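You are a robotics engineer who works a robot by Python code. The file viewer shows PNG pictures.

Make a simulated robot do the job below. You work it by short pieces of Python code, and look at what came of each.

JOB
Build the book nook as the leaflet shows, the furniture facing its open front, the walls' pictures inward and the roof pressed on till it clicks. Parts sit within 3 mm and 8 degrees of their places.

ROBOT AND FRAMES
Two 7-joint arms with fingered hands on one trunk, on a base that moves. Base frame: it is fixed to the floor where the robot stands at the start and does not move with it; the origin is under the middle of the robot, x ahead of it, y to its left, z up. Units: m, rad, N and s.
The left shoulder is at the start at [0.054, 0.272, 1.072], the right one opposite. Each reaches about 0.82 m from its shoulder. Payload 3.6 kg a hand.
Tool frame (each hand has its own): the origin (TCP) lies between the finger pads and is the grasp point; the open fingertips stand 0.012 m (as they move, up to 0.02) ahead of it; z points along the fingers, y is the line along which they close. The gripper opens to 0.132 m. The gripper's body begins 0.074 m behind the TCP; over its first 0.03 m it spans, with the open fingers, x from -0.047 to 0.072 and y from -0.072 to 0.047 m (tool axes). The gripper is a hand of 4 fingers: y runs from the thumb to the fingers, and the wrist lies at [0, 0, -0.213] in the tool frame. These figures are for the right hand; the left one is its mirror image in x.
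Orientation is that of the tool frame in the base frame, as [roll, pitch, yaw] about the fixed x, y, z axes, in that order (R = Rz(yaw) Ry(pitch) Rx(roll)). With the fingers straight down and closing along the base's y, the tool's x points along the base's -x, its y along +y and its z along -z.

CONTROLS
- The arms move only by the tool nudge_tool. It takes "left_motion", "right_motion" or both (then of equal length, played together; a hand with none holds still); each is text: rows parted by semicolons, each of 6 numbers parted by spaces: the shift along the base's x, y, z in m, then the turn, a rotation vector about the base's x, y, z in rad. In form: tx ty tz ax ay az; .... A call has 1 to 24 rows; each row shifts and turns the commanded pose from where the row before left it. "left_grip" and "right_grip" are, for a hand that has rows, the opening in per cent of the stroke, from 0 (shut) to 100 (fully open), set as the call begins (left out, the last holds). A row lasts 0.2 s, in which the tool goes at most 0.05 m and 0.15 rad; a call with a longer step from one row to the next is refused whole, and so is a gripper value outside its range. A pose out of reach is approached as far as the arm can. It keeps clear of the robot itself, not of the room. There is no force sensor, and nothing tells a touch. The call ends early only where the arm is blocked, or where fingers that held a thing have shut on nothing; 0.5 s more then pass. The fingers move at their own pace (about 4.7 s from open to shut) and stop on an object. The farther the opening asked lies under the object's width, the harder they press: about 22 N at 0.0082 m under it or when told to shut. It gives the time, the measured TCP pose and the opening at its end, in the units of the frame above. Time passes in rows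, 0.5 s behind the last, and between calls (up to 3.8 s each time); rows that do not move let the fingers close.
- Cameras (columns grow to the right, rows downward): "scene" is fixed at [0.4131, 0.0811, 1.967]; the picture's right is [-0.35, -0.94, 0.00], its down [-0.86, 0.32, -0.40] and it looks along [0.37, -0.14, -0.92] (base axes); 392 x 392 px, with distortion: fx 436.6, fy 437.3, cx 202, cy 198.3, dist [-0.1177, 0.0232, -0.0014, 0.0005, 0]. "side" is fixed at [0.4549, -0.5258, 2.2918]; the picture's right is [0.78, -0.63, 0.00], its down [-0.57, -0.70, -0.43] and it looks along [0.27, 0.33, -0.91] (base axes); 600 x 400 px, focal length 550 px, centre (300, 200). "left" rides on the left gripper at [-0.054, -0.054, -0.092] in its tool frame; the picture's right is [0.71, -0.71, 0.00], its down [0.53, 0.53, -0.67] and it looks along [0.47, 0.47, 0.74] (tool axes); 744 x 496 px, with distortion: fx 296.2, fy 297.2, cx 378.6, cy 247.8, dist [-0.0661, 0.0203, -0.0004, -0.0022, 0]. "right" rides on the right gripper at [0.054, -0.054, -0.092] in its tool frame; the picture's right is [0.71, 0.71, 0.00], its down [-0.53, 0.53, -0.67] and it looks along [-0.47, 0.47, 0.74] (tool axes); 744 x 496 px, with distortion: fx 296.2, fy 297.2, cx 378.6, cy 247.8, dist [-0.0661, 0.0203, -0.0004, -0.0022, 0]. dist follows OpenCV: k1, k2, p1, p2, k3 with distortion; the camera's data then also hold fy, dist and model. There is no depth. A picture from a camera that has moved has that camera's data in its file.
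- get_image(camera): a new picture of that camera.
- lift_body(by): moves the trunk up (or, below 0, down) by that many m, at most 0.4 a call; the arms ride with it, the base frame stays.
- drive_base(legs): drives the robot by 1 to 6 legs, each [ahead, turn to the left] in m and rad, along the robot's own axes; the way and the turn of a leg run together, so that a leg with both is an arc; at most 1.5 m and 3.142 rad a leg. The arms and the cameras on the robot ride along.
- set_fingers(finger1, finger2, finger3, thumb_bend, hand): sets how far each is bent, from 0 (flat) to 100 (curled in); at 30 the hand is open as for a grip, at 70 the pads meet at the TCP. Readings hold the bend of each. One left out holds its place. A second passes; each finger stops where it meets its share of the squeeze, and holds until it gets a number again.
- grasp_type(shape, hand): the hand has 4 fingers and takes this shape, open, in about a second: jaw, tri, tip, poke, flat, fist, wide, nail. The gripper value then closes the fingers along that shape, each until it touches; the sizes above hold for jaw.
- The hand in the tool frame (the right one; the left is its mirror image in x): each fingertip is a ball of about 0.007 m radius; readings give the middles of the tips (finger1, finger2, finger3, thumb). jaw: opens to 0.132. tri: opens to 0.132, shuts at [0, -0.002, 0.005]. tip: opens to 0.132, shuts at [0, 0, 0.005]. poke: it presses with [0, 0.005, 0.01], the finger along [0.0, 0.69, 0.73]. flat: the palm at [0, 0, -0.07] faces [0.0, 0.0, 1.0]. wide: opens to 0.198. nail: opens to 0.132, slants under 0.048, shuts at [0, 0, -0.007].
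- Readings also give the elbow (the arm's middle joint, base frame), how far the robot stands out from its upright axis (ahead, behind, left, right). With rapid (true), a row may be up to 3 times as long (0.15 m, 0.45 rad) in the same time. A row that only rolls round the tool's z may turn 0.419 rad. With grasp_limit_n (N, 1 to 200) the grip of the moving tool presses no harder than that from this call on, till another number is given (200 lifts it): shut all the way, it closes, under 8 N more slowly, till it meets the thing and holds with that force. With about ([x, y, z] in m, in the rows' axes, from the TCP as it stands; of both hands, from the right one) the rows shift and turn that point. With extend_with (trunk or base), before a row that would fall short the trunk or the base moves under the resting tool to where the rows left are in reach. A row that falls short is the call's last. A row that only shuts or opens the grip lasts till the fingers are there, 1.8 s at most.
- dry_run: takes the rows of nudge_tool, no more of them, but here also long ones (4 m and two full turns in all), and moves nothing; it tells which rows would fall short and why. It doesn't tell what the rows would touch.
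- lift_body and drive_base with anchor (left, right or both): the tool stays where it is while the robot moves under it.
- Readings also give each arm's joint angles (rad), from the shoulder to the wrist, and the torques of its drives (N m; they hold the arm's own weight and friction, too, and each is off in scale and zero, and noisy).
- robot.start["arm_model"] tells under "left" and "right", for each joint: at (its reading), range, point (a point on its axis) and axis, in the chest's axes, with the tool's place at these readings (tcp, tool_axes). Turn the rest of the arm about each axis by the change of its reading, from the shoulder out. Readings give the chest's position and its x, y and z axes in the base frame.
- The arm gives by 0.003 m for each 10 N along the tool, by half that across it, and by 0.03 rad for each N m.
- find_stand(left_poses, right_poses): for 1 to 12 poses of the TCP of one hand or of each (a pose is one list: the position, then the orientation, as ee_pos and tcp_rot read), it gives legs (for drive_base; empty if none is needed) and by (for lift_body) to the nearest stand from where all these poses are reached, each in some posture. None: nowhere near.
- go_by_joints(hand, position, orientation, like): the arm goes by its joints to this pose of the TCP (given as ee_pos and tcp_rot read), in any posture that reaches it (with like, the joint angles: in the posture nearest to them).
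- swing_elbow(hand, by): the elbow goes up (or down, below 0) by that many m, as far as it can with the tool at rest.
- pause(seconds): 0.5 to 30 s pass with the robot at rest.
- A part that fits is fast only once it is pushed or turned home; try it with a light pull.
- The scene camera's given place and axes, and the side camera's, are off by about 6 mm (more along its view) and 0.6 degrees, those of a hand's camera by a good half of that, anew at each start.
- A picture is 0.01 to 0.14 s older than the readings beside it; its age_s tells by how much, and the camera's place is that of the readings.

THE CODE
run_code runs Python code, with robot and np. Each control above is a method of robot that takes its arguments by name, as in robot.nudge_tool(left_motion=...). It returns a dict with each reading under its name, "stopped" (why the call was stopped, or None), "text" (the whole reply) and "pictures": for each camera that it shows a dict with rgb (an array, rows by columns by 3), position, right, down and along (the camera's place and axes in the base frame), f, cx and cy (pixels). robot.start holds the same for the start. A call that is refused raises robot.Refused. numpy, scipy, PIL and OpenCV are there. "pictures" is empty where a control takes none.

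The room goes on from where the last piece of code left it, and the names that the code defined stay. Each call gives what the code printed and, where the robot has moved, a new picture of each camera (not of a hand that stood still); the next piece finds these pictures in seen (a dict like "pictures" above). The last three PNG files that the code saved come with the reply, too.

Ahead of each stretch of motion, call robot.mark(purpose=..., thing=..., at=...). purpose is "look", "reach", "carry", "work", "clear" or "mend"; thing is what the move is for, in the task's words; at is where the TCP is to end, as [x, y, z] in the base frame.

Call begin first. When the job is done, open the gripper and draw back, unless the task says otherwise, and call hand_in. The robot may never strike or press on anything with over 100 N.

Request:
begin()

```text
The code runs in /workdir/runs/start0.
time: 0.0
left_ee_pos: [0.3911, 0.1486, 1.2254]
left_tcp_rot: [-3.141, -0.002, -3.141]
left_width: 0.1318
left_shape: jaw
left_bend: [30.0, 30.0, 30.0, 30.0]
left_fingertips: [[-0.0722, -0.0005, 0.0061], [0.0003, 0.0729, 0.0053], [0.0731, -0.0004, 0.0057], [0.0, -0.0731, 0.0048]]
left_joint angles: [2.416, 0.909, -1.414, 1.293, -0.826, 2.011, -0.503]
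left_joint torques: [10.75, 0.32, 4.4, -2.87, 0.11, -0.02, 0.11]
left_elbow: [0.2524, 0.3592, 1.2994]
right_ee_pos: [0.4433, -0.1923, 1.1294]
right_tcp_rot: [-3.141, -0.002, 3.141]
right_width: 0.132
right_shape: jaw
right_bend: [30.0, 30.0, 30.0, 30.0]
right_fingertips: [[0.072, 0.0003, 0.0052], [0.0005, 0.0716, 0.0058], [-0.0718, -0.0008, 0.005], [0.0007, -0.0731, 0.0053]]
right_joint angles: [1.991, 0.977, -1.087, 1.484, -1.122, 2.011, 2.665]
right_joint torques: [12.45, 2.35, 3.04, -0.95, -0.07, 0.12, -0.08]
right_elbow: [0.3005, -0.4078, 1.2089]
trunk travel left (down, up): [-0.317, 0.359]
robot x, y, heading: [0.0001, -0.003, 0.004]
stands out: [0.524, 0.25, 0.427, 0.478]
chest position: [0.0193, 0.0, 1.04]
chest axes: [[0.9965, 0.0, -0.0842], [0.0, 1.0, 0.0], [0.0842, 0.0, 0.9965]]
at 0 s; pictures: scene, right, left, side
```

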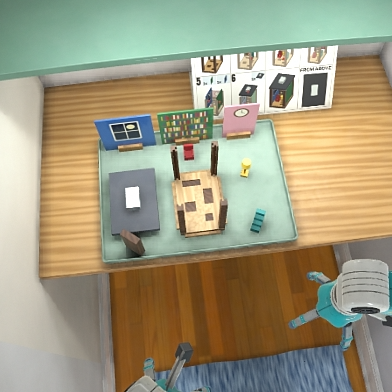

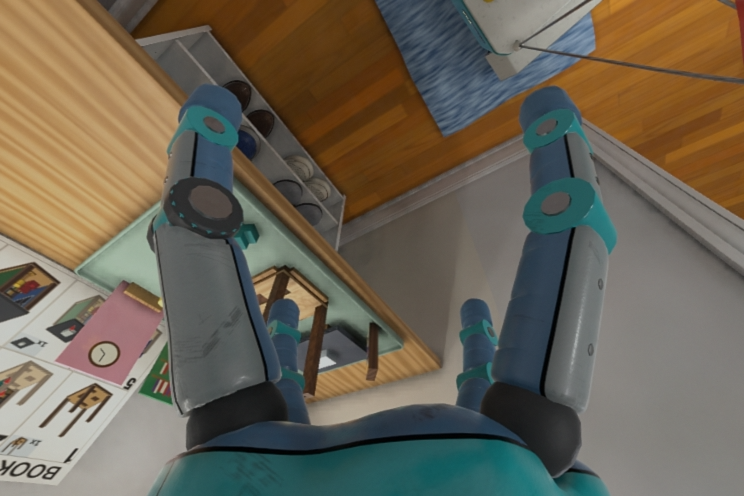

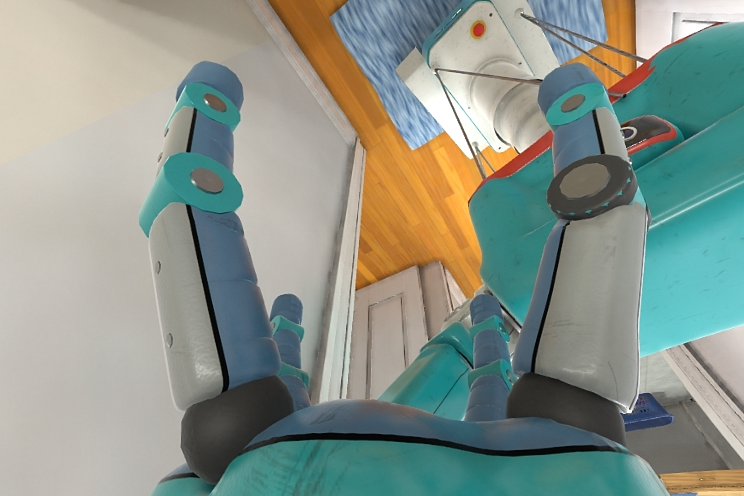

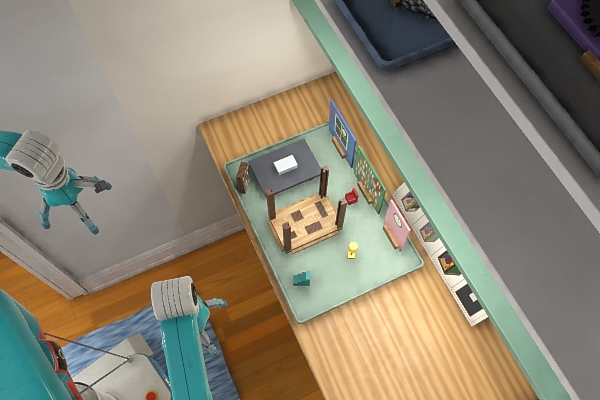

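```python
from PIL import Image
import cv2, os
print(robot.start.keys())
P=robot.start['pictures']
for k,v in P.items():
    print(k,{a:(b if a!='rgb' else b.shape) for a,b in v.items()})
def crop(p,box,s,name):
    im=Image.fromarray(p['rgb'] if isinstance(p,dict) else p).crop(box)
    im=im.resize((int(im.width*s),int(im.height*s)),Image.BICUBIC); im.save(name)
crop(P['scene'],(80,30,350,280),4,'a.png')
crop(P['side'],(210,90,500,340),4,'b.png')
crop(P['right'],(0,200,400,496),3,'c.png')
print(robot.start['arm_model'])
```

```text
dict_keys(['stopped', 'text', 'time', 'left_ee_pos', 'left_tcp_rot', 'left_width', 'left_shape', 'left_bend', 'left_fingertips', 'left_joint angles', 'left_joint torques', 'left_elbow', 'right_ee_pos', 'right_tcp_rot', 'right_width', 'right_shape', 'right_bend', 'right_fingertips', 'right_joint angles', 'right_joint torques', 'right_elbow', 'trunk travel left (down, up)', 'robot x, y, heading', 'stands out', 'chest position', 'chest axes', 'pictures', 'arm_model'])
scene {'position': array([0.4131, 0.0811, 1.967 ]), 'right': array([-0.3513, -0.9363,  0.    ]), 'down': array([-0.8591,  0.3223, -0.3976]), 'along': array([ 0.3723, -0.1397, -0.9176]), 'f': 436.6, 'cx': 202.0, 'cy': 198.3, 'fy': 437.3, 'dist': array([-0.1177,  0.0232, -0.0014,  0.0005,  0.    ]), 'model': 'radial', 'age_s': 0.022, 'rgb': (392, 392, 3)}
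right {'position': array([ 0.389 , -0.247 ,  1.2213]), 'right': array([-0.7071,  0.7071,  0.0018]), 'down': array([0.5276, 0.5259, 0.6671]), 'along': array([ 0.4708,  0.4726, -0.745 ]), 'f': 296.2, 'cx': 378.6, 'cy': 247.8, 'fy': 297.2, 'dist': array([-0.0661,  0.0203, -0.0004, -0.0022,  0.    ]), 'model': 'radial', 'age_s': 0.047, 'rgb': (496, 744, 3)}
left {'position': array([0.4468, 0.0933, 1.3172]), 'right': array([-7.068e-01, -7.074e-01, -3.000e-04]), 'down': array([-0.5257,  0.525 ,  0.6694]), 'along': array([-0.4734,  0.4733, -0.7429]), 'f': 296.2, 'cx': 378.6, 'cy': 247.8, 'fy': 297.2, 'dist': array([-0.0661,  0.0203, -0.0004, -0.0022,  0.    ]), 'model': 'radial', 'age_s': 0.042, 'rgb': (496, 744, 3)}
side {'position': array([ 0.4549, -0.5258,  2.2918]), 'right': array([ 0.7783, -0.6279,  0.    ]), 'down': array([-0.5683, -0.7045, -0.4251]), 'along': array([ 0.2669,  0.3309, -0.9051]), 'f': 549.5, 'cx': 300.0, 'cy': 200.0, 'age_s': 0.04, 'rgb': (400, 600, 3)}
{'left': {'at': [2.41501, 0.90967, -1.41337, 1.29242, -0.82572, 2.01114, -0.50178], 'range': [[-1.15192, 2.96706], [-0.40143, 2.56563], [-2.56563, 2.56563], [0.03491, 2.51327], [-2.86234, 2.86234], [-2.00713, 2.00713], [-3.00197, 3.00197]], 'point': [[0.0189, 0.2146, 0.0014], [0.0322, 0.2722, 0.035], [0.0831, 0.3065, 0.1057], [0.2095, 0.3593, 0.2783], [0.2593, 0.304, 0.3399], [0.3372, 0.1487, 0.4303], [0.3418, 0.1487, 0.3755]], 'axis': [[0.0003, -0.9553, -0.2955], [-0.748, -0.1963, 0.634], [-0.5439, -0.366, -0.7551], [0.7984, 0.0513, -0.6], [-0.3979, 0.7929, -0.4616], [0.8735, 0.4812, 0.0736], [-0.0841, 0.0003, 0.9965]], 'slides': [False, False, False, False, False, False, False], 'tcp': [0.3551, 0.1486, 0.2182], 'tool_axes': [[-0.9965, -0.0001, -0.0841], [-0.0001, 1.0, -0.0003], [0.0841, -0.0003, -0.9965]]},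 'right': {'at': [1.9916, 0.97808, -1.08769, 1.48318, -1.12137, 2.01097, 2.66529], 'range': [[-1.15192, 2.96706], [-0.40143, 2.56563], [-2.56563, 2.56563], [0.03491, 2.51327], [-2.86234, 2.86234], [-2.00713, 2.00713], [-3.00197, 3.00197]], 'point': [[0.0189, -0.2146, 0.0014], [0.0372, -0.2742, 0.0285], [0.1037, -0.3215, 0.0744], [0.2681, -0.407, 0.1936], [0.3228, -0.3498, 0.2491], [0.3967, -0.1924, 0.3391], [0.4014, -0.1924, 0.2843]], 'axis': [[-0.0003, -0.9553, 0.2955], [0.4093, -0.2697, -0.8716], [0.7104, -0.5052, 0.49], [-0.6284, -0.142, 0.7648], [0.3778, 0.8037, 0.4596], [-0.8854, 0.4588, -0.0744], [0.0839, 0.0003, -0.9965]], 'slides': [False, False, False, False, False, False, False], 'tcp': [0.4146, -0.1923, 0.127], 'tool_axes': [[-0.9965, 0.0003, -0.0839], [0.0003, 1.0, 0.0003], [0.0839, 0.0003, -0.9965]]}}
at 0 s; pictures: a.png, b.png, c.png
```

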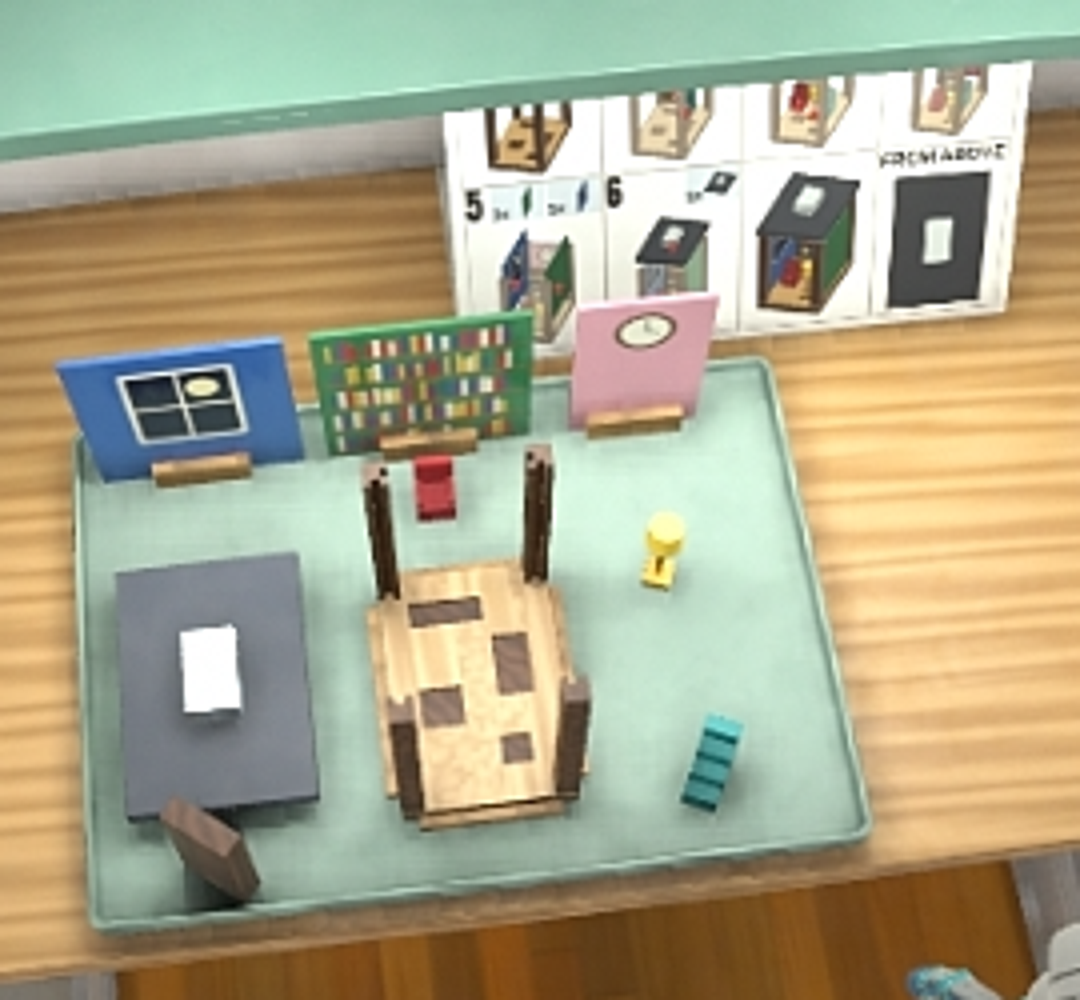

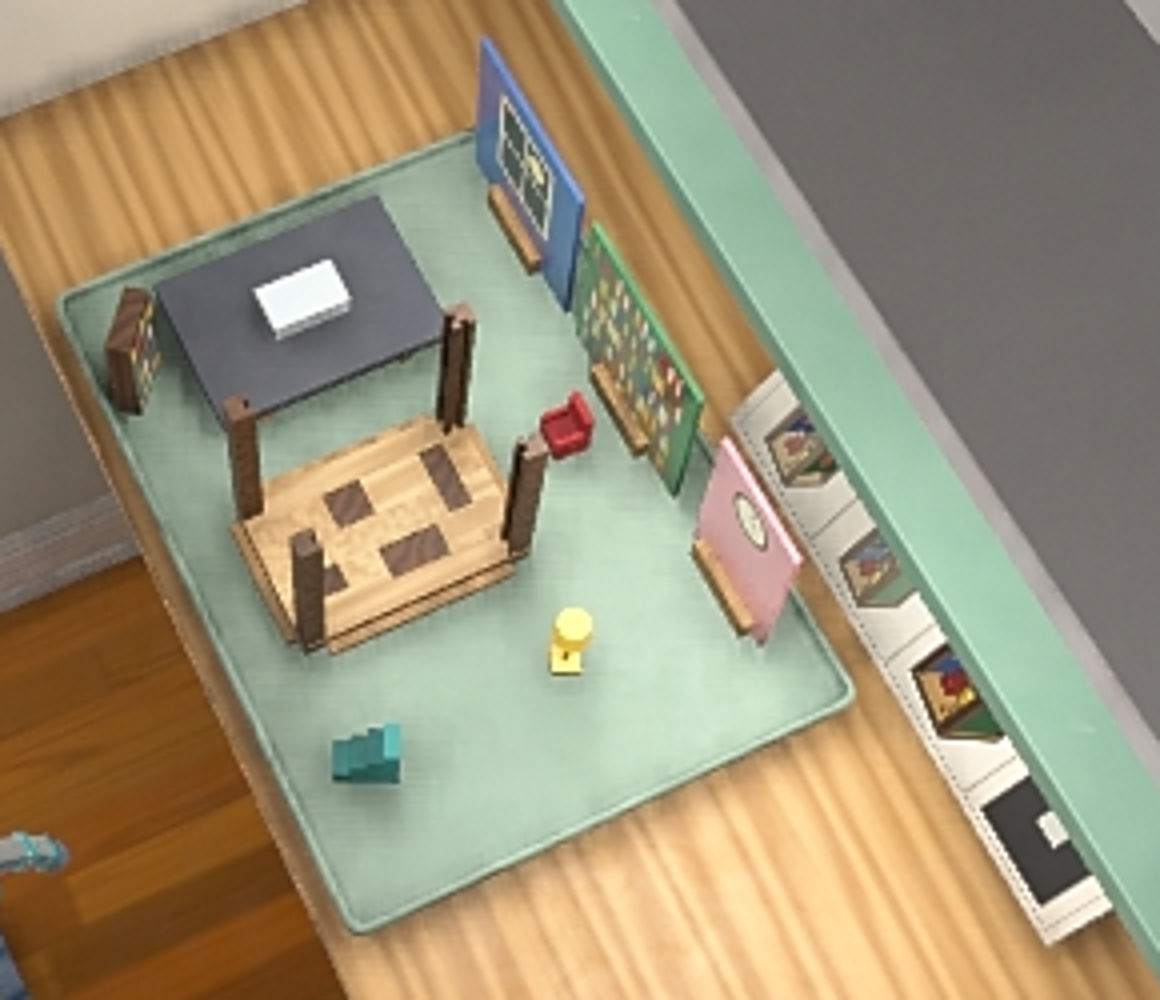

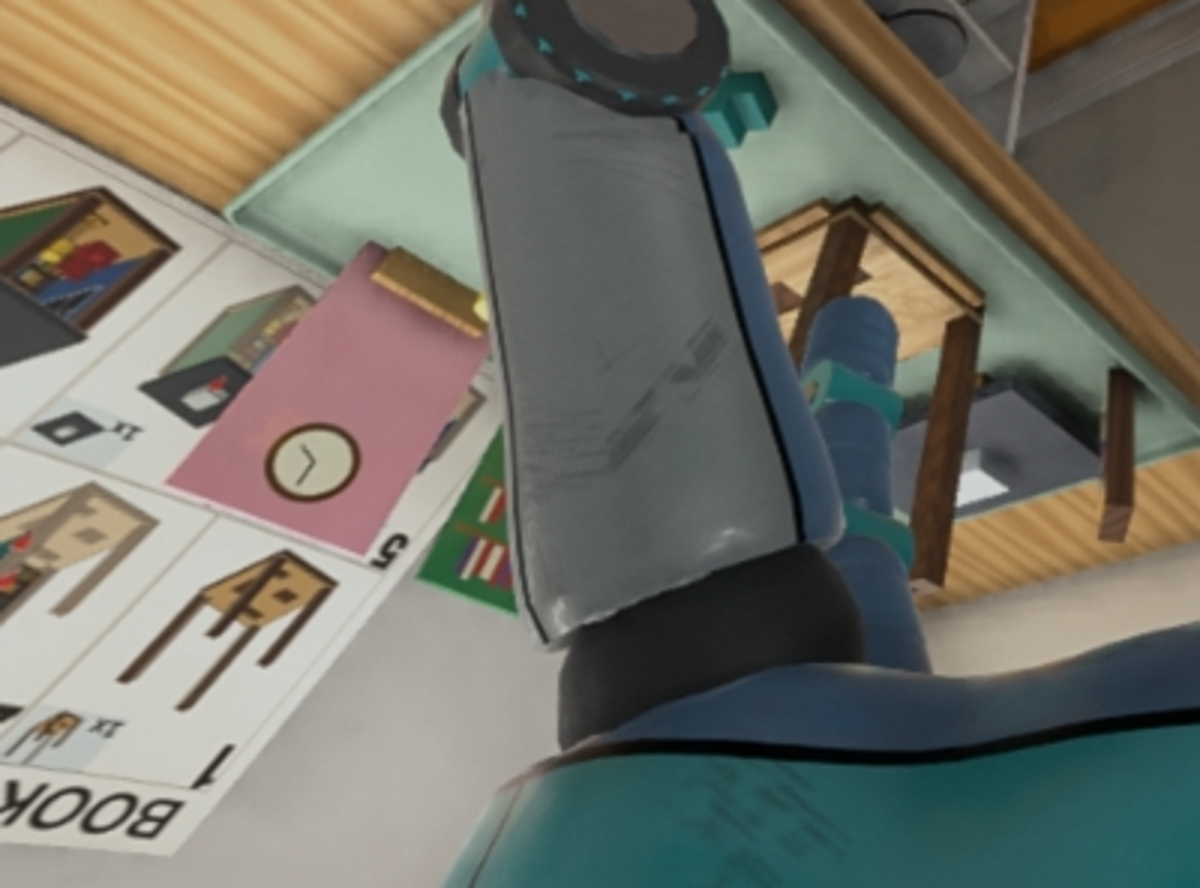

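```python
from scipy.spatial.transform import Rotation as Rot
from scipy.optimize import least_squares
np.set_printoptions(precision=4,suppress=True,linewidth=160)
def KD(c):
    K=np.array([[c['f'],0,c['cx']],[0,c.get('fy',c['f']),c['cy']],[0,0,1.]]); D=np.array(c.get('dist',np.zeros(5)),float)
    return K,D
def Rc(c):
    M=np.array([c['right'],c['down'],c['along']],float); U,_,V=np.linalg.svd(M); return U@V
def ray(c,u,v):
    K,D=KD(c); n=cv2.undistortPointsIter(np.array([[[u,v]]],float),K,D,None,None,(3,100,1e-10))[0,0]
    d=Rc(c).T@np.array([n[0],n[1],1]); return np.array(c['position'],float),d/np.linalg.norm(d)
def proj(c,X):
    X=np.atleast_2d(np.array(X,float)); K,D=KD(c)
    Y=(X-np.array(c['position']))@Rc(c).T
    x=Y[:,0]/Y[:,2];y=Y[:,1]/Y[:,2];r=x*x+y*y
    k=1+D[0]*r+D[1]*r*r+D[4]*r**3
    xd=x*k+2*D[2]*x*y+D[3]*(r+2*x*x); yd=y*k+D[2]*(r+2*y*y)+2*D[3]*x*y
    o=np.stack([K[0,0]*xd+K[0,2],K[1,1]*yd+K[1,2]],1); o[Y[:,2]<=0]=-1e4
    return o
def tri(obs):
    A=np.zeros((3,3));b=np.zeros(3)
    for c,u,v in obs:
        o,d=ray(c,u,v); M=np.eye(3)-np.outer(d,d); A+=M;b+=M@o
    X=np.linalg.solve(A,b); return X,[np.round(proj(c,X)[0]-[u,v],1).tolist() for c,u,v in obs]
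def onz(c,u,v,z):
    o,d=ray(c,u,v); return o+d*(z-o[2])/d[2]
S0=P['scene'];D0=P['side'];R0=P['right']
def a2(x,y): return (S0,80+x/4-.5,30+y/4-.5)
def b2(x,y): return (D0,210+x/4-.5,90+y/4-.5)
def c2(x,y): return (R0,x/3-.5,200+y/3-.5)
pts={'trayNR':[a2(868,838),b2(355,933)],'trayNL':[a2(92,930),b2(58,300)],'trayFR':[a2(768,357),b2(855,695),c2(222,212)],
'postFL':[a2(376,470),b2(459,312)],'postFR':[a2(539,452),b2(532,444)],'postNL':[a2(400,712),b2(238,408),c2(925,590)],'postNR':[a2(576,690),b2(305,541)],
'blueTL':[a2(57,362),b2(485,38)],'blueTR':[a2(281,339),b2(583,200)],'greenTL':[a2(309,334),b2(598,225)],'greenTR':[a2(532,312),b2(701,400)],
'pinkTL':[a2(578,306),b2(727,440),c2(368,560)],'pinkTR':[a2(719,295),b2(801,562),c2(165,487)],
'lamp':[a2(665,530),b2(573,624)],'roofFL':[a2(117,573),b2(378,196)],'roofNR':[a2(319,797),b2(229,417)],'m1':[a2(445,610),b2(446,476)],'m2':[a2(513,663),b2(415,550)],'m3':[a2(443,705),b2(348,503)]}
for k,o in pts.items(): print(k,*tri(o))
```

```text
trayNR [ 0.6538 -0.2768  0.8783] [[0.9, 1.5], [1.2, -1.4]]
trayNL [0.7712 0.2164 0.888 ] [[0.6, 1.0], [0.6, -0.8]]
trayFR [ 1.0149 -0.3661  0.8819] [[0.7, 1.7], [1.5, -0.6], [0.6, 1.3]]
postFL [ 0.9274 -0.041   1.0585] [[0.8, 1.1], [0.6, -1.1]]
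postFR [ 0.9065 -0.1384  1.0524] [[1.1, 1.5], [0.9, -1.6]]
postNL [ 0.7791 -0.0032  1.0477] [[0.6, 1.3], [0.9, -0.9], [0.1, 0.3]]
postNR [ 0.755  -0.1014  1.0518] [[0.8, 1.3], [0.8, -1.2]]
blueTL [1.0865 0.1205 1.0381] [[0.6, 0.8], [0.3, -0.9]]
blueTR [ 1.0547 -0.0186  1.0341] [[0.5, 0.7], [0.4, -0.8]]
greenTL [ 1.0527 -0.0373  1.0307] [[0.9, 1.2], [0.6, -1.3]]
greenTR [ 1.0173 -0.1766  1.032 ] [[0.8, 1.1], [0.6, -1.2]]
pinkTL [ 1.0126 -0.2066  1.029 ] [[0.7, 1.4], [0.6, -1.5], [-0.7, -0.1]]
pinkTR [ 0.9905 -0.2972  1.0287] [[0.9, 0.8], [0.5, -1.1], [0.6, -0.2]]
lamp [ 0.8808 -0.2204  0.945 ] [[0.8, 1.2], [0.8, -1.3]]
roofFL [1.0012 0.1306 0.9057] [[0.7, 0.8], [0.4, -0.9]]
roofNR [0.8019 0.0529 0.9089] [[-0.1, -0.2], [-0.1, 0.2]]
m1 [ 0.8995 -0.0711  0.8958] [[0.8, 1.2], [0.7, -1.2]]
m2 [ 0.8473 -0.1004  0.8947] [[0.7, 1.1], [0.7, -1.1]]
m3 [ 0.8327 -0.0456  0.8998] [[0.9, 1.3], [0.8, -1.2]]
at 0 s; pictures: none, as the robot has not moved
```

```python
def plane(c,p,q):
    o,d1=ray(c,*p);_,d2=ray(c,*q); n=np.cross(d1,d2);n/=np.linalg.norm(n); return n,n@o
def line2(pa,pb):
    d=np.cross(pa[0],pb[0]);d/=np.linalg.norm(d)
    X=np.linalg.solve(np.array([pa[0],pb[0],[0,1,0]]),[pa[1],pb[1],-0.07]); return X,d
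print('shelf lower edge',line2(plane(S0,a2(0,162)[1:],a2(1080,57)[1:]),plane(D0,b2(552,0)[1:],b2(1160,995)[1:])))
print('shelf upper edge',line2(plane(S0,a2(0,136)[1:],a2(1080,30)[1:]),plane(D0,b2(565,0)[1:],b2(1160,965)[1:])))
for p in [(40,277),(392,237),(45,88),(392,55)]: print(onz(S0,*p,0.875))
for p in [(196,124),(323,399),(335,70)]: print(onz(D0,*p,0.875))
crop(P['scene'],(0,0,392,392),3,'a.png')
crop(P['side'],(0,0,600,400),2.2,'b.png')
crop(P['left'],(300,0,744,300),3,'c.png')
```

```text
shelf lower edge (array([ 0.989 , -0.07  ,  1.2904]), array([ 0.2527,  0.9671, -0.0277]))
shelf upper edge (array([ 0.9867, -0.07  ,  1.3119]), array([ 0.2517,  0.9674, -0.0286]))
[0.7959 0.3838 0.875 ]
[ 0.5708 -0.5228  0.875 ]
[1.3817 0.2442 0.875 ]
[ 1.1175 -0.8538  0.875 ]
[0.7867 0.3901 0.875 ]
[ 0.5802 -0.4596  0.875 ]
[1.249  0.2799 0.875 ]
at 0 s; pictures: a.png, b.png, c.png
```

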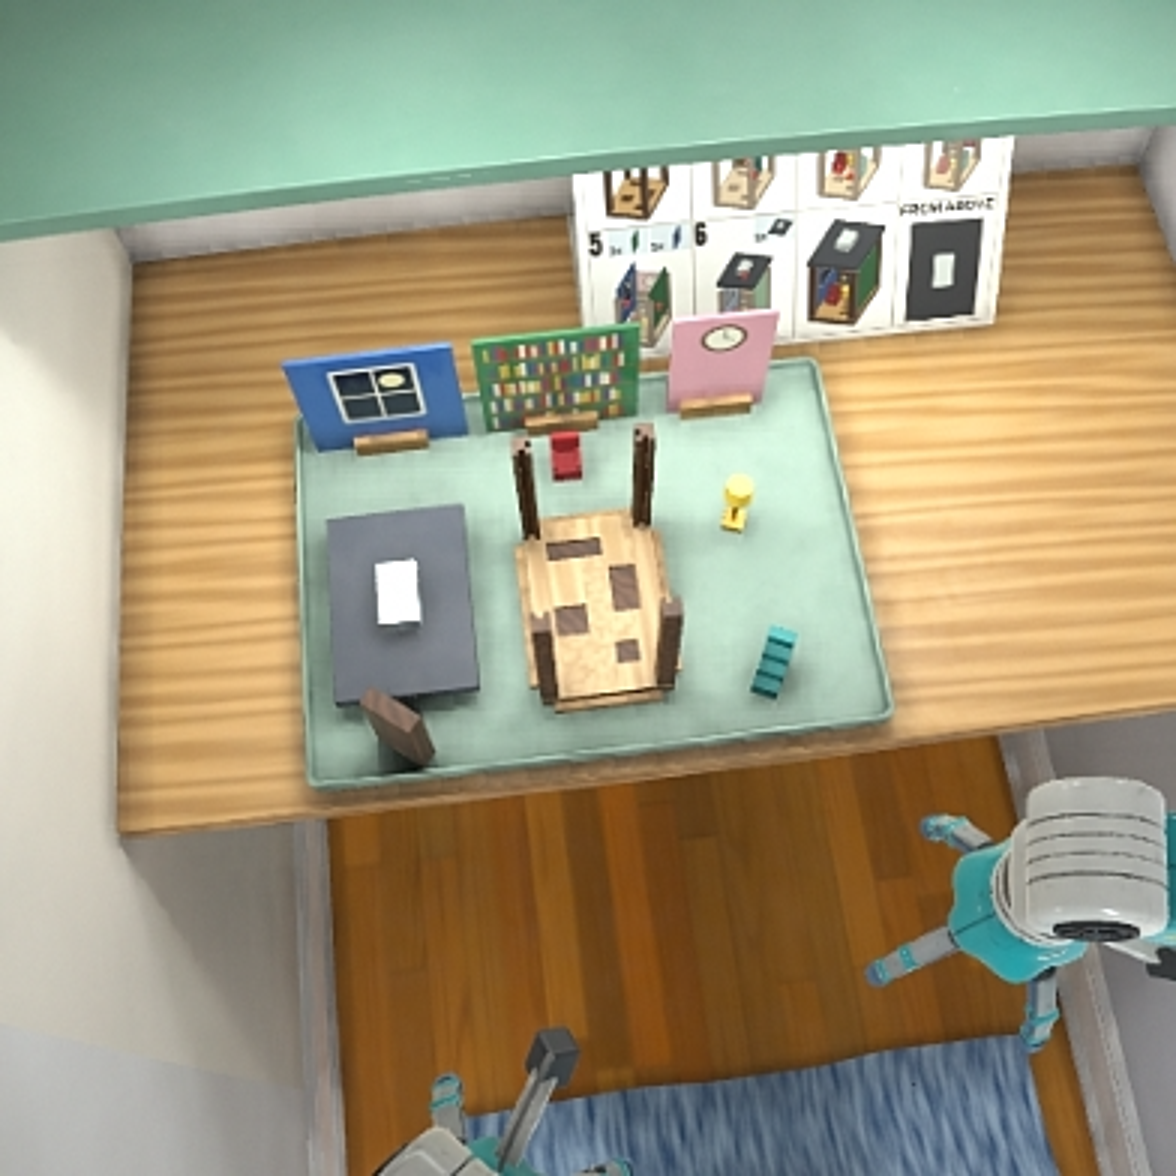

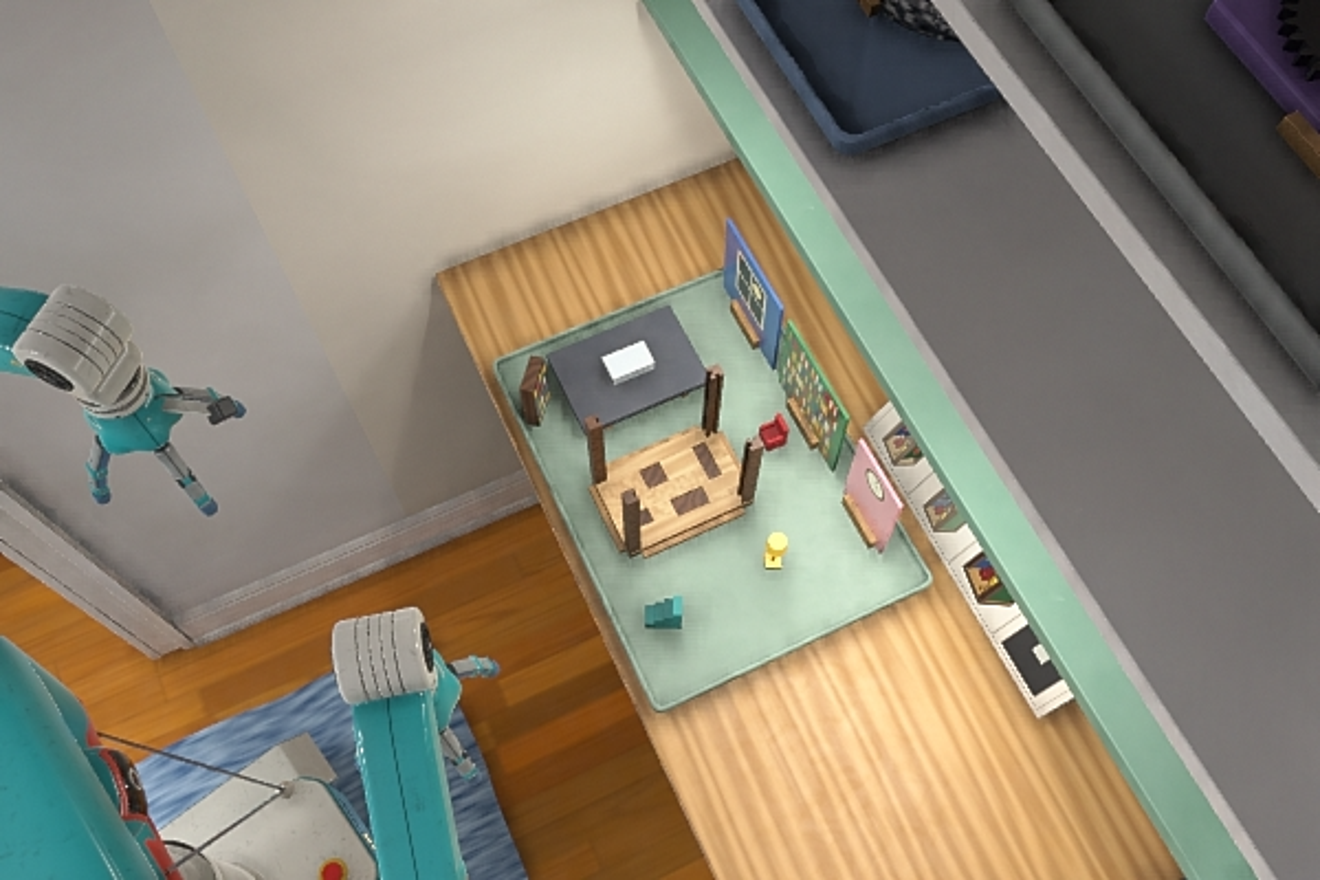

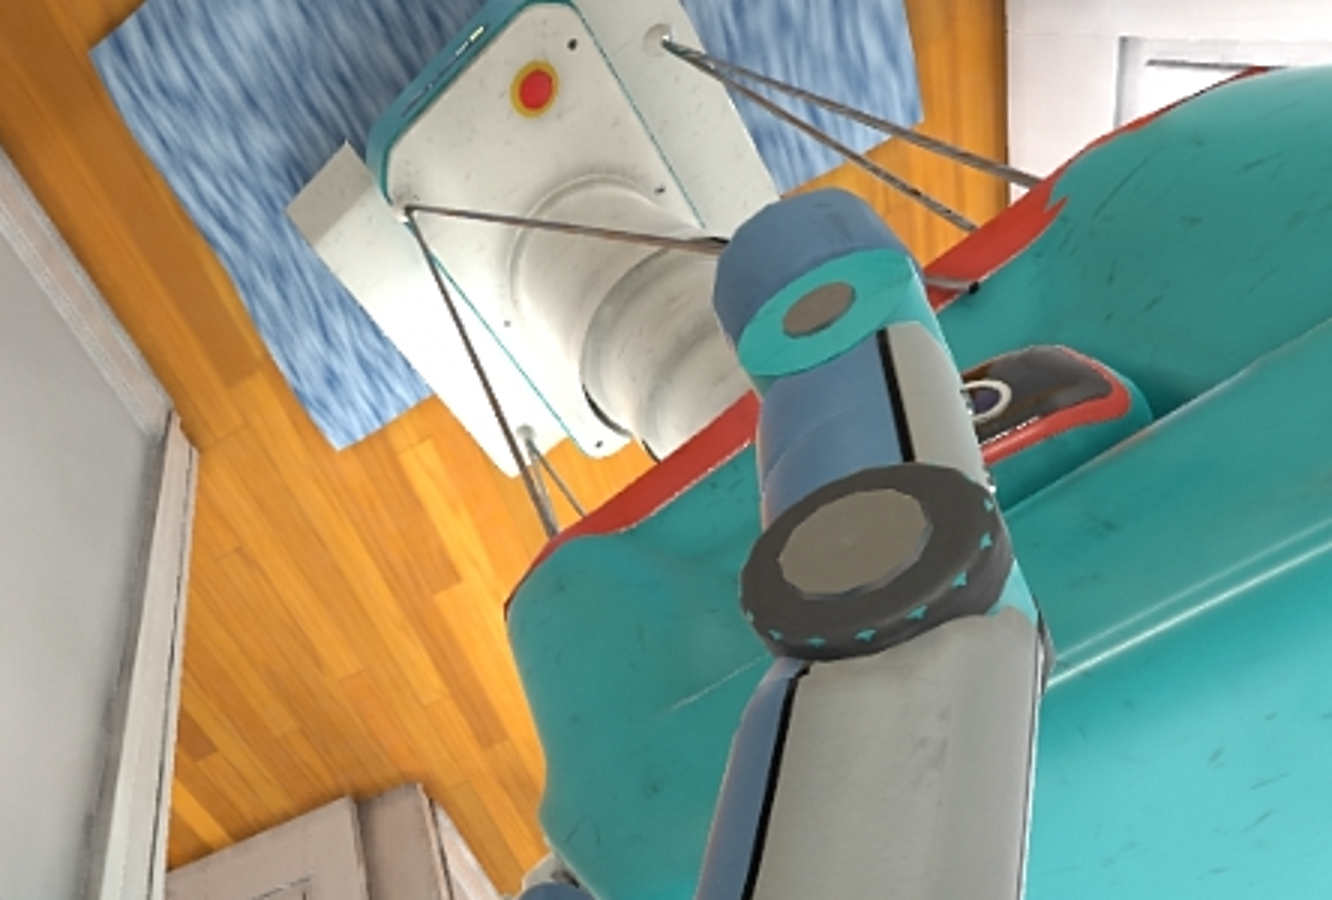

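```python
TH=-0.24
RT=Rot.from_euler('z',TH).as_matrix()
def T(X): return np.array(X)@RT      # base -> table axes
def B(X): return np.array(X)@RT.T
L0=P['left']
for k,o in pts.items(): print(k,T(tri(o)[0]))
print('chestcam',tri([(L0,628,133),(D0,60,352)]))
print('estop',tri([(L0,478,29),(D0,152,396)]))
print('basecorner',tri([(L0,396,70),(D0,139,333)]))
o,d=ray(D0,291,1); o=T(o);d=T(d); print('shelf at wall',o+d*(0.565-o[1])/d[1])
for c,p in [(S0,a2(540,110)[1:]),(D0,b2(856,497)[1:])]:
    print([T(onz(c,*p,z))[0].round(3) for z in (1.2,1.3,1.4,1.5,1.6)])
print('right wall',T(onz(S0,380,56,.875)),T(onz(S0,391,85,.875)),T(onz(S0,333,247,0)),'left',T(onz(S0,110,275,0)))
print('rack',T(onz(R0,346,196,0.3)),T(onz(R0,208,26,0.3)),T(onz(R0,346,196,0.)),T(onz(R0,208,26,0.)))
AM=robot.start['arm_model']
def fk(h,q):
    m=AM[h]; R=np.eye(3); t=np.zeros(3); ps=[];ax=[]
    for i in range(7):
        p=np.array(m['point'][i]);a=np.array(m['axis'][i]);a=a/np.linalg.norm(a)
        ps.append(R@p+t);ax.append(R@a)
        Ri=Rot.from_rotvec(a*(q[i]-m['at'][i])).as_matrix()
        t=R@(p-Ri@p)+t; R=R@Ri
    return R@np.array(m['tcp'])+t,R@np.array(m['tool_axes']).T,np.array(ps),np.array(ax)
C=np.array(robot.start['chest axes']).T;cp=np.array(robot.start['chest position'])
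for h in ('left','right'):
    p,R,ps,ax=fk(h,robot.start[h+'_joint angles']); print(C@p+cp,(C@R).round(3),ps@C.T+cp)
print([m for m in dir(robot) if not m.startswith('_')])
```

```text
trayNR [ 0.7009 -0.1135  0.8783]
trayNL [0.6977 0.3935 0.888 ]
trayFR [ 1.0728 -0.1143  0.8819]
postFL [0.9105 0.1806 1.0585]
postFR [0.9134 0.0811 1.0524]
postNL [0.7576 0.1821 1.0477]
postNR [0.7575 0.0809 1.0518]
blueTL [1.0267 0.3753 1.0381]
blueTR [1.0289 0.2327 1.0341]
greenTL [1.0314 0.214  1.0307]
greenTR [1.0301 0.0702 1.032 ]
pinkTL [1.0327 0.0401 1.029 ]
pinkTR [ 1.0327 -0.0532  1.0287]
lamp [ 0.908  -0.0048  0.945 ]
roofFL [0.9414 0.3649 0.9057]
roofNR [0.7663 0.242  0.9089]
m1 [0.8906 0.1447 0.8958]
m2 [0.8469 0.1039 0.8947]
m3 [0.8197 0.1536 0.8998]
chestcam (array([ 0.1707, -0.0156,  1.0086]), [[-1.0, 5.8], [2.8, 0.2]])
estop (array([ 0.1797, -0.0521,  0.2757]), [[0.3, 0.9], [0.7, -0.2]])
basecorner (array([0.2475, 0.2044, 0.1522]), [[0.3, 0.6], [0.6, -0.2]])
shelf at wall [0.9955 0.565  1.2362]
[np.float64(1.053), np.float64(0.965), np.float64(0.878), np.float64(0.791), np.float64(0.703)]
[np.float64(1.013), np.float64(0.972), np.float64(0.931), np.float64(0.891), np.float64(0.85)]
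right wall [ 1.2876 -0.5209  0.875 ] [ 1.1686 -0.5208  0.875 ] [ 0.905  -0.5106  0.    ] left [0.8968 0.5421 0.    ]
rack [0.8338 0.2831 0.3   ] [ 0.8409 -0.3185  0.3   ] [0.9631 0.4233 0.    ] [ 0.9725 -0.3741  0.    ]
[0.3914 0.1483 1.2276] [[-1.     0.002  0.001]
 [ 0.002  1.     0.001]
 [-0.001  0.001 -1.   ]] [[0.0383 0.2146 1.0398]
 [0.0543 0.2722 1.0722]
 [0.111  0.3064 1.1384]
 [0.2514 0.359  1.2999]
 [0.3061 0.3036 1.357 ]
 [0.3912 0.1482 1.4404]
 [0.3912 0.1482 1.3854]]
[ 0.4431 -0.1919  1.1314] [[-1.    -0.001 -0.   ]
 [-0.001  1.    -0.   ]
 [ 0.    -0.    -1.   ]] [[ 0.0383 -0.2146  1.0398]
 [ 0.0588 -0.2742  1.0653]
 [ 0.129  -0.3214  1.1054]
 [ 0.303  -0.4068  1.2102]
 [ 0.3621 -0.3494  1.2609]
 [ 0.4431 -0.1919  1.3442]
 [ 0.4431 -0.1919  1.2892]]
['Refused', 'start']
at 0 s; pictures: none, as the robot has not moved
```

```python
def Rdown(h,az,tilt=0,taz=0):
    # tool pose in table axes: camera looks to azimuth az (deg); wrist leans by tilt (deg) toward azimuth taz
    a0=45 if h=='right' else 135
    R=Rot.from_euler('z',az-a0,degrees=True).as_matrix()@np.diag([-1.,1,-1])
    ax=np.array([-np.sin(np.radians(taz)),np.cos(np.radians(taz)),0])
    return Rot.from_rotvec(ax*np.radians(tilt)).as_matrix()@R
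def ik(h,p,R,q0,Cc,cpp,n=60):
    rg=np.array(AM[h]['range']); q=np.array(q0,float)
    pl=Cc.T@(np.array(p)-cpp); Rl=Cc.T@R
    for i in range(n):
        pp,RR,ps,ax=fk(h,q)
        e=np.r_[pl-pp,0.3*Rot.from_matrix(Rl@RR.T).as_rotvec()]
        if np.linalg.norm(e)<2e-4: break
        J=np.vstack([np.cross(ax,pp-ps).T,0.3*ax.T])
        free=np.ones(7,bool)
        for _ in range(3):
            Jf=J*free; dq=Jf.T@np.linalg.solve(Jf@Jf.T+1e-4*np.eye(6),e)
            bad=((q>=rg[:,1]-1e-6)&(dq>0))|((q<=rg[:,0]+1e-6)&(dq<0))
            if not bad.any(): break
            free&=~bad
        dq*=min(1,0.3/max(1e-9,abs(dq).max())); q=np.clip(q+dq,rg[:,0],rg[:,1])
    return q,np.linalg.norm(e),Cc@ps[3]+cpp
key={'left':[('shelfpick',(0.72,0.33,0.96),(-90,0,0)),('shelfplace',(0.89,0.145,0.98),(-135,0,0)),('chair',(0.975,0.15,0.89),(-90,0,0)),('chairpl',(0.82,0.154,0.905),(-90,0,0)),
 ('green',(1.03,0.142,1.015),(-45,25,180)),('greenhi',(0.835,0.08,1.2),(-135,25,90)),('blue',(1.03,0.304,1.015),(-135,25,180)),('bluehi',(0.835,0.18,1.2),(-45,25,-90)),('bluelo',(0.835,0.18,1.03),(-45,25,-90)),('roof',(0.853,0.303,0.915),(-45,0,0)),('roofpl',(0.835,0.131,1.09),(-45,0,0))],
 'right':[('stairs',(0.745,-0.03,0.895),(45,0,0)),('stairspl',(0.847,0.104,0.91),(45,0,0)),('lamp',(0.908,0,0.935),(45,0,0)),('lamppl',(0.79,0.11,0.95),(45,0,0)),('pink',(1.03,-0.007,1.015),(45,25,180)),('pinkhi',(0.912,0.131,1.2),(45,25,180)),('blue',(1.03,0.304,1.015),(45,25,180)),('bluehi',(0.835,0.18,1.2),(135,25,-90))]}
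rng=np.random.default_rng(0)
for dz in (0.1,0.2,0.3):
    print('dz',dz)
    cpp=np.array([0.47,0.05,1.04+dz])
    for h in key:
        for nm,p,o in key[h]:
            rg=np.array(AM[h]['range']); el=[]
            for k in range(14):
                q0=np.array([rng.uniform(0.3,2.5),rng.uniform(0,1.5),rng.uniform(-1.6,0.3),1.3,rng.uniform(-1.2,0),1.4,rng.uniform(0,2.5)])
                q,e,E=ik(h,p,Rdown(h,*o),q0,np.eye(3),cpp,40)
                if e<1e-3: el.append(np.r_[E,q[3],q[5],q[6]])
            el=np.array(el)
            print(' ',h,nm,len(el), (el[np.argmin(abs(el[:,1]-0.02))].round(2),el[np.argmax(abs(el[:,1]-0.02))].round(2)) if len(el) else '')
```

```text
dz 0.1
  left shelfpick 2 (array([0.61, 0.52, 1.36, 2.51, 0.85, 1.95]), array([0.61, 0.54, 1.34, 2.5 , 0.94, 1.99]))
  left shelfplace 14 (array([0.78, 0.39, 1.31, 1.78, 1.12, 1.25]), array([0.81, 0.42, 1.18, 1.78, 1.6 , 1.38]))
  left chair 14 (array([0.81, 0.33, 1.25, 1.36, 0.97, 1.72]), array([0.81, 0.39, 1.13, 1.37, 1.48, 1.87]))
  left chairpl 14 (array([0.75, 0.28, 1.37, 2.05, 0.47, 2.  ]), array([0.8 , 0.44, 1.12, 2.06, 1.57, 2.38]))
  left green 13 (array([0.75, 0.29, 1.37, 1.53, 0.63, 2.66]), array([0.81, 0.4 , 1.19, 1.54, 1.46, 2.8 ]))
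  left greenhi 14 (array([0.82, 0.35, 1.17, 1.74, 2.01, 1.63]), array([0.75, 0.44, 1.33, 1.77, 1.3 , 1.34]))
  left blue 14 (array([0.76, 0.5 , 1.1 , 1.71, 1.7 , 0.86]), array([0.75, 0.52, 1.19, 1.73, 1.38, 0.99]))
  left bluehi 10 (array([0.7 , 0.35, 1.42, 1.6 , 1.81, 2.72]), array([0.74, 0.36, 1.37, 1.6 , 2.01, 2.87]))
  left bluelo 14 (array([ 0.71,  0.27,  1.41,  1.85, -1.18, -0.41]), array([0.77, 0.35, 1.34, 1.86, 1.54, 3.  ]))
  left roof 12 (array([0.73, 0.43, 1.36, 2.09, 0.6 , 2.53]), array([0.72, 0.56, 1.14, 2.11, 1.55, 2.76]))
  left roofpl 11 (array([0.69, 0.35, 1.43, 1.86, 1.04, 2.6 ]), array([0.77, 0.41, 1.32, 1.87, 1.48, 3.  ]))
  right stairs 8 (array([ 0.69, -0.08,  1.39,  2.22,  0.17,  2.37]), array([ 0.71, -0.12,  1.38,  2.23,  0.25,  3.  ]))
  right stairspl 14 (array([ 0.74, -0.08,  1.32,  1.52,  0.74,  2.7 ]), array([ 0.78, -0.16,  1.02,  1.51,  1.98,  3.  ]))
  right lamp 13 (array([ 0.76, -0.15,  1.34,  1.59,  0.74,  2.43]), array([ 0.82, -0.28,  1.15,  1.6 ,  1.57,  2.93]))
  right lamppl 10 (array([ 0.68, -0.06,  1.37,  1.7 ,  0.66,  2.58]), array([ 0.74, -0.11,  1.35,  1.71,  0.81,  3.  ]))
  right pink 13 (array([ 0.76, -0.18,  1.35,  1.45, -0.74, -0.4 ]), array([ 0.82, -0.27,  1.19,  1.46,  1.47,  2.82]))
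  right pinkhi 14 (array([ 0.67, -0.11,  1.42,  1.23,  1.18,  2.71]), array([ 0.75, -0.15,  1.35,  1.23,  1.6 ,  2.96]))
  right blue 0 
  right bluehi 14 (array([ 0.8 , -0.14,  1.22,  1.33,  1.76,  1.57]), array([ 0.75, -0.19,  1.36,  1.35,  1.19,  1.34]))
dz 0.2
  left shelfpick 0 
  left shelfplace 14 (array([0.8 , 0.36, 1.37, 1.75, 0.87, 1.29]), array([0.8 , 0.42, 1.2 , 1.76, 1.55, 1.37]))
  left chair 14 (array([0.81, 0.26, 1.32, 1.23, 0.65, 1.42]), array([0.81, 0.38, 1.17, 1.24, 1.36, 1.81]))
  left chairpl 14 (array([0.81, 0.34, 1.34, 1.95, 0.7 , 2.47]), array([0.78, 0.44, 1.14, 1.96, 1.54, 2.3 ]))
  left green 14 (array([0.7 , 0.19, 1.05, 1.51, 1.81, 1.69]), array([0.81, 0.4 , 1.23, 1.54, 1.37, 2.84]))
  left greenhi 14 (array([0.81, 0.39, 1.21, 1.94, 1.82, 1.59]), array([0.78, 0.45, 1.36, 1.96, 1.2 , 1.46]))
  left blue 14 (array([0.77, 0.48, 1.36, 1.72, 0.77, 1.22]), array([0.75, 0.52, 1.23, 1.72, 1.25, 1.04]))
  left bluehi 13 (array([0.64, 0.23, 1.55, 1.77, 1.21, 2.39]), array([0.77, 0.37, 1.43, 1.79, 1.82, 3.  ]))
  left bluelo 5 (array([0.76, 0.27, 1.44, 1.85, 1.08, 2.96]), array([0.77, 0.28, 1.43, 1.86, 1.13, 2.99]))
  left roof 12 (array([0.77, 0.46, 1.36, 2.01, 0.65, 2.85]), array([0.71, 0.55, 1.17, 2.02, 1.46, 2.72]))
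  left roofpl 13 (array([0.67, 0.22, 1.52, 1.94, 0.61, 2.06]), array([0.77, 0.39, 1.42, 1.96, 1.1 , 3.  ]))
  right stairs 7 (array([ 0.72, -0.04,  1.4 ,  2.1 , -0.04,  3.  ]), array([ 0.76, -0.32,  1.09,  2.13,  1.68, -3.  ]))
  right stairspl 13 (array([ 0.78, -0.08,  1.34,  1.41,  0.67,  2.88]), array([ 0.78, -0.18,  1.11,  1.42,  1.68,  2.99]))
  right lamp 13 (array([ 0.77, -0.1 ,  1.38,  1.51,  0.52,  2.23]), array([ 0.82, -0.27,  1.21,  1.54,  1.36,  2.91]))
  right lamppl 7 (array([0.63, 0.04, 1.39, 1.62, 0.57, 1.88]), array([ 0.8 , -0.18,  1.16,  1.65,  1.61, -3.  ]))
  right pink 12 (array([ 0.78, -0.15,  1.4 ,  1.44, -0.54, -0.22]), array([ 0.81, -0.27,  1.2 ,  1.45,  1.46,  2.81]))
  right pinkhi 13 (array([ 0.66, -0.08,  1.51,  1.43,  0.84,  2.75]), array([ 0.81, -0.13,  1.27,  1.42,  1.99,  3.  ]))
  right blue 0 
  right bluehi 14 (array([ 0.75, -0.18,  1.46,  1.55,  0.86,  1.3 ]), array([ 0.8 , -0.2 ,  1.38,  1.54,  1.14,  1.54]))
dz 0.3
  left shelfpick 14 (array([0.53, 0.54, 1.11, 2.35, 1.85, 1.71]), array([0.64, 0.6 , 1.25, 2.38, 1.35, 2.15]))
  left shelfplace 14 (array([0.82, 0.33, 1.4 , 1.63, 0.73, 1.35]), array([0.79, 0.41, 1.23, 1.63, 1.46, 1.29]))
  left chair 14 (array([0.81, 0.31, 1.28, 0.95, 0.87, 1.68]), array([0.78, 0.34, 1.19, 0.95, 1.29, 1.65]))
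  left chairpl 14 (array([0.82, 0.35, 1.33, 1.75, 0.78, 2.5 ]), array([0.75, 0.43, 1.18, 1.75, 1.42, 2.19]))
  left green 13 (array([ 0.8 ,  0.24,  1.44,  1.4 , -0.34,  0.01]), array([0.8 , 0.39, 1.26, 1.42, 1.27, 2.82]))
  left greenhi 14 (array([0.79, 0.44, 1.29, 2.03, 1.51, 1.53]), array([0.79, 0.46, 1.4 , 2.04, 1.1 , 1.52]))
  left blue 14 (array([0.71, 0.48, 1.17, 1.6 , 1.45, 0.73]), array([0.75, 0.51, 1.27, 1.61, 1.12, 1.06]))
  left bluehi 13 (array([0.68, 0.21, 1.61, 1.85, 0.97, 2.56]), array([0.77, 0.33, 1.54, 1.87, 1.41, 3.  ]))
  left bluelo 4 (array([0.76, 0.18, 1.49, 1.75, 0.73, 2.87]), array([ 0.79,  0.23,  1.47,  1.75, -0.9 , -0.1 ]))
  left roof 13 (array([0.79, 0.46, 1.36, 1.82, 0.63, 2.95]), array([0.71, 0.53, 1.23, 1.83, 1.26, 2.68]))
  left roofpl 14 (array([0.77, 0.29, 1.54, 1.94, 0.56, 2.88]), array([0.77, 0.39, 1.2 , 1.94, 1.99, 3.  ]))
  right stairs 9 (array([ 0.77, -0.06,  1.39,  1.88, -0.19,  1.3 ]), array([ 0.69, -0.31,  1.11,  1.91,  1.65,  3.  ]))
  right stairspl 13 (array([ 0.75, -0.03,  1.36,  1.18,  0.5 ,  2.55]), array([ 0.76, -0.17,  1.18,  1.2 ,  1.42,  2.92]))
  right lamp 14 (array([ 0.81, -0.14,  1.38,  1.34,  0.55,  2.64]), array([ 0.79, -0.25,  1.22,  1.35,  1.36,  2.8 ]))
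  right lamppl 14 (array([0.7 , 0.02, 1.42, 1.46, 0.36, 2.35]), array([ 0.73, -0.17,  1.14,  1.49,  1.73,  3.  ]))
  right pink 10 (array([ 0.8 , -0.13,  1.43,  1.32, -0.4 , -0.05]), array([ 0.8 , -0.26,  1.26,  1.34,  1.28,  2.83]))
  right pinkhi 14 (array([0.61, 0.01, 1.55, 1.49, 0.53, 2.32]), array([ 0.8 , -0.14,  1.29,  1.51,  1.94,  2.99]))
  right blue 0 
  right bluehi 14 (array([ 0.81, -0.17,  1.28,  1.61,  1.57,  1.57]), array([ 0.82, -0.2 ,  1.38,  1.62,  1.16,  1.63]))
at 0 s; pictures: none, as the robot has not moved
```

```python
import pickle
LOG=[]   # (tag, readings, pictures)
ST=dict(robot.start)
def rd(r,show=True):
    global ST
    ST={**ST,**{k:v for k,v in r.items() if k!='pictures'}}
    if show:
        print('t',r.get('time'),'stopped',r['stopped'])
        for h in ('left','right'):
            if h+'_ee_pos' in r:
                R=RT.T@Rot.from_euler('xyz',r[h+'_tcp_rot']).as_matrix()
                print(' ',h,T(r[h+'_ee_pos']),'y',R[:,1].round(3),'z',R[:,2].round(3),'w',r[h+'_width'],r[h+'_bend'],'el',T(r[h+'_elbow']).round(3),'q',r[h+'_joint angles'])
    return r
LOG.append(('start',dict(ST),P))
robot.mark(purpose='reach',thing='book nook kit',at=list(robot.start['right_ee_pos']))
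r=rd(robot.lift_body(by=0.27,anchor='both'))
print(r['text'])
```

```text
t 4.5 stopped None
  left [0.3452 0.2377 1.2238] y [-0.238  0.971 -0.001] z [-0.002 -0.001 -1.   ] w 0.1318 [30.0, 30.0, 30.0, 30.0] el [0.176 0.469 1.481] q [1.963, 0.986, -1.602, 1.941, -1.119, 1.375, -0.307]
  right [ 0.4763 -0.0807  1.1291] y [-0.237  0.971 -0.001] z [-0.004 -0.002 -1.   ] w 0.132 [30.0, 30.0, 30.0, 30.0] el [ 0.402 -0.361  1.358] q [1.464, 0.963, -1.304, 1.834, -1.48, 1.511, 2.738]
time: 4.5
left_ee_pos: [0.3918, 0.1488, 1.2238]
left_tcp_rot: [-3.141, -0.002, -3.141]
left_width: 0.1318
left_shape: jaw
left_bend: [30.0, 30.0, 30.0, 30.0]
left_fingertips: [[-0.0722, -0.0005, 0.0061], [0.0003, 0.0729, 0.0053], [0.0731, -0.0004, 0.0057], [0.0, -0.0731, 0.0048]]
left_joint angles: [1.963, 0.986, -1.602, 1.941, -1.119, 1.375, -0.307]
left_joint torques: [12.44, 1.47, 5.81, -2.18, 0.21, 0.09, 0.04]
left_elbow: [0.2827, 0.4134, 1.4808]
right_ee_pos: [0.4435, -0.1916, 1.1291]
right_tcp_rot: [-3.141, -0.004, 3.141]
right_width: 0.132
right_shape: jaw
right_bend: [30.0, 30.0, 30.0, 30.0]
right_fingertips: [[0.072, 0.0003, 0.0052], [0.0005, 0.0716, 0.0058], [-0.0718, -0.0008, 0.005], [0.0007, -0.0731, 0.0053]]
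right_joint angles: [1.464, 0.963, -1.304, 1.834, -1.48, 1.511, 2.738]
right_joint torques: [13.76, 3.01, 4.57, 0.01, -0.04, 0.19, -0.12]
right_elbow: [0.3049, -0.4461, 1.3583]
trunk travel left (down, up): [-0.587, 0.089]
robot x, y, heading: [0.0001, -0.003, 0.004]
stands out: [0.523, 0.25, 0.481, 0.51]
chest position: [0.0014, -0.0008, 1.3085]
chest axes: [[1.0, 0.0, -0.0028], [0.0, 1.0, 0.0], [0.0028, 0.0, 1.0]]
at 5 s; pictures: scene, side
```

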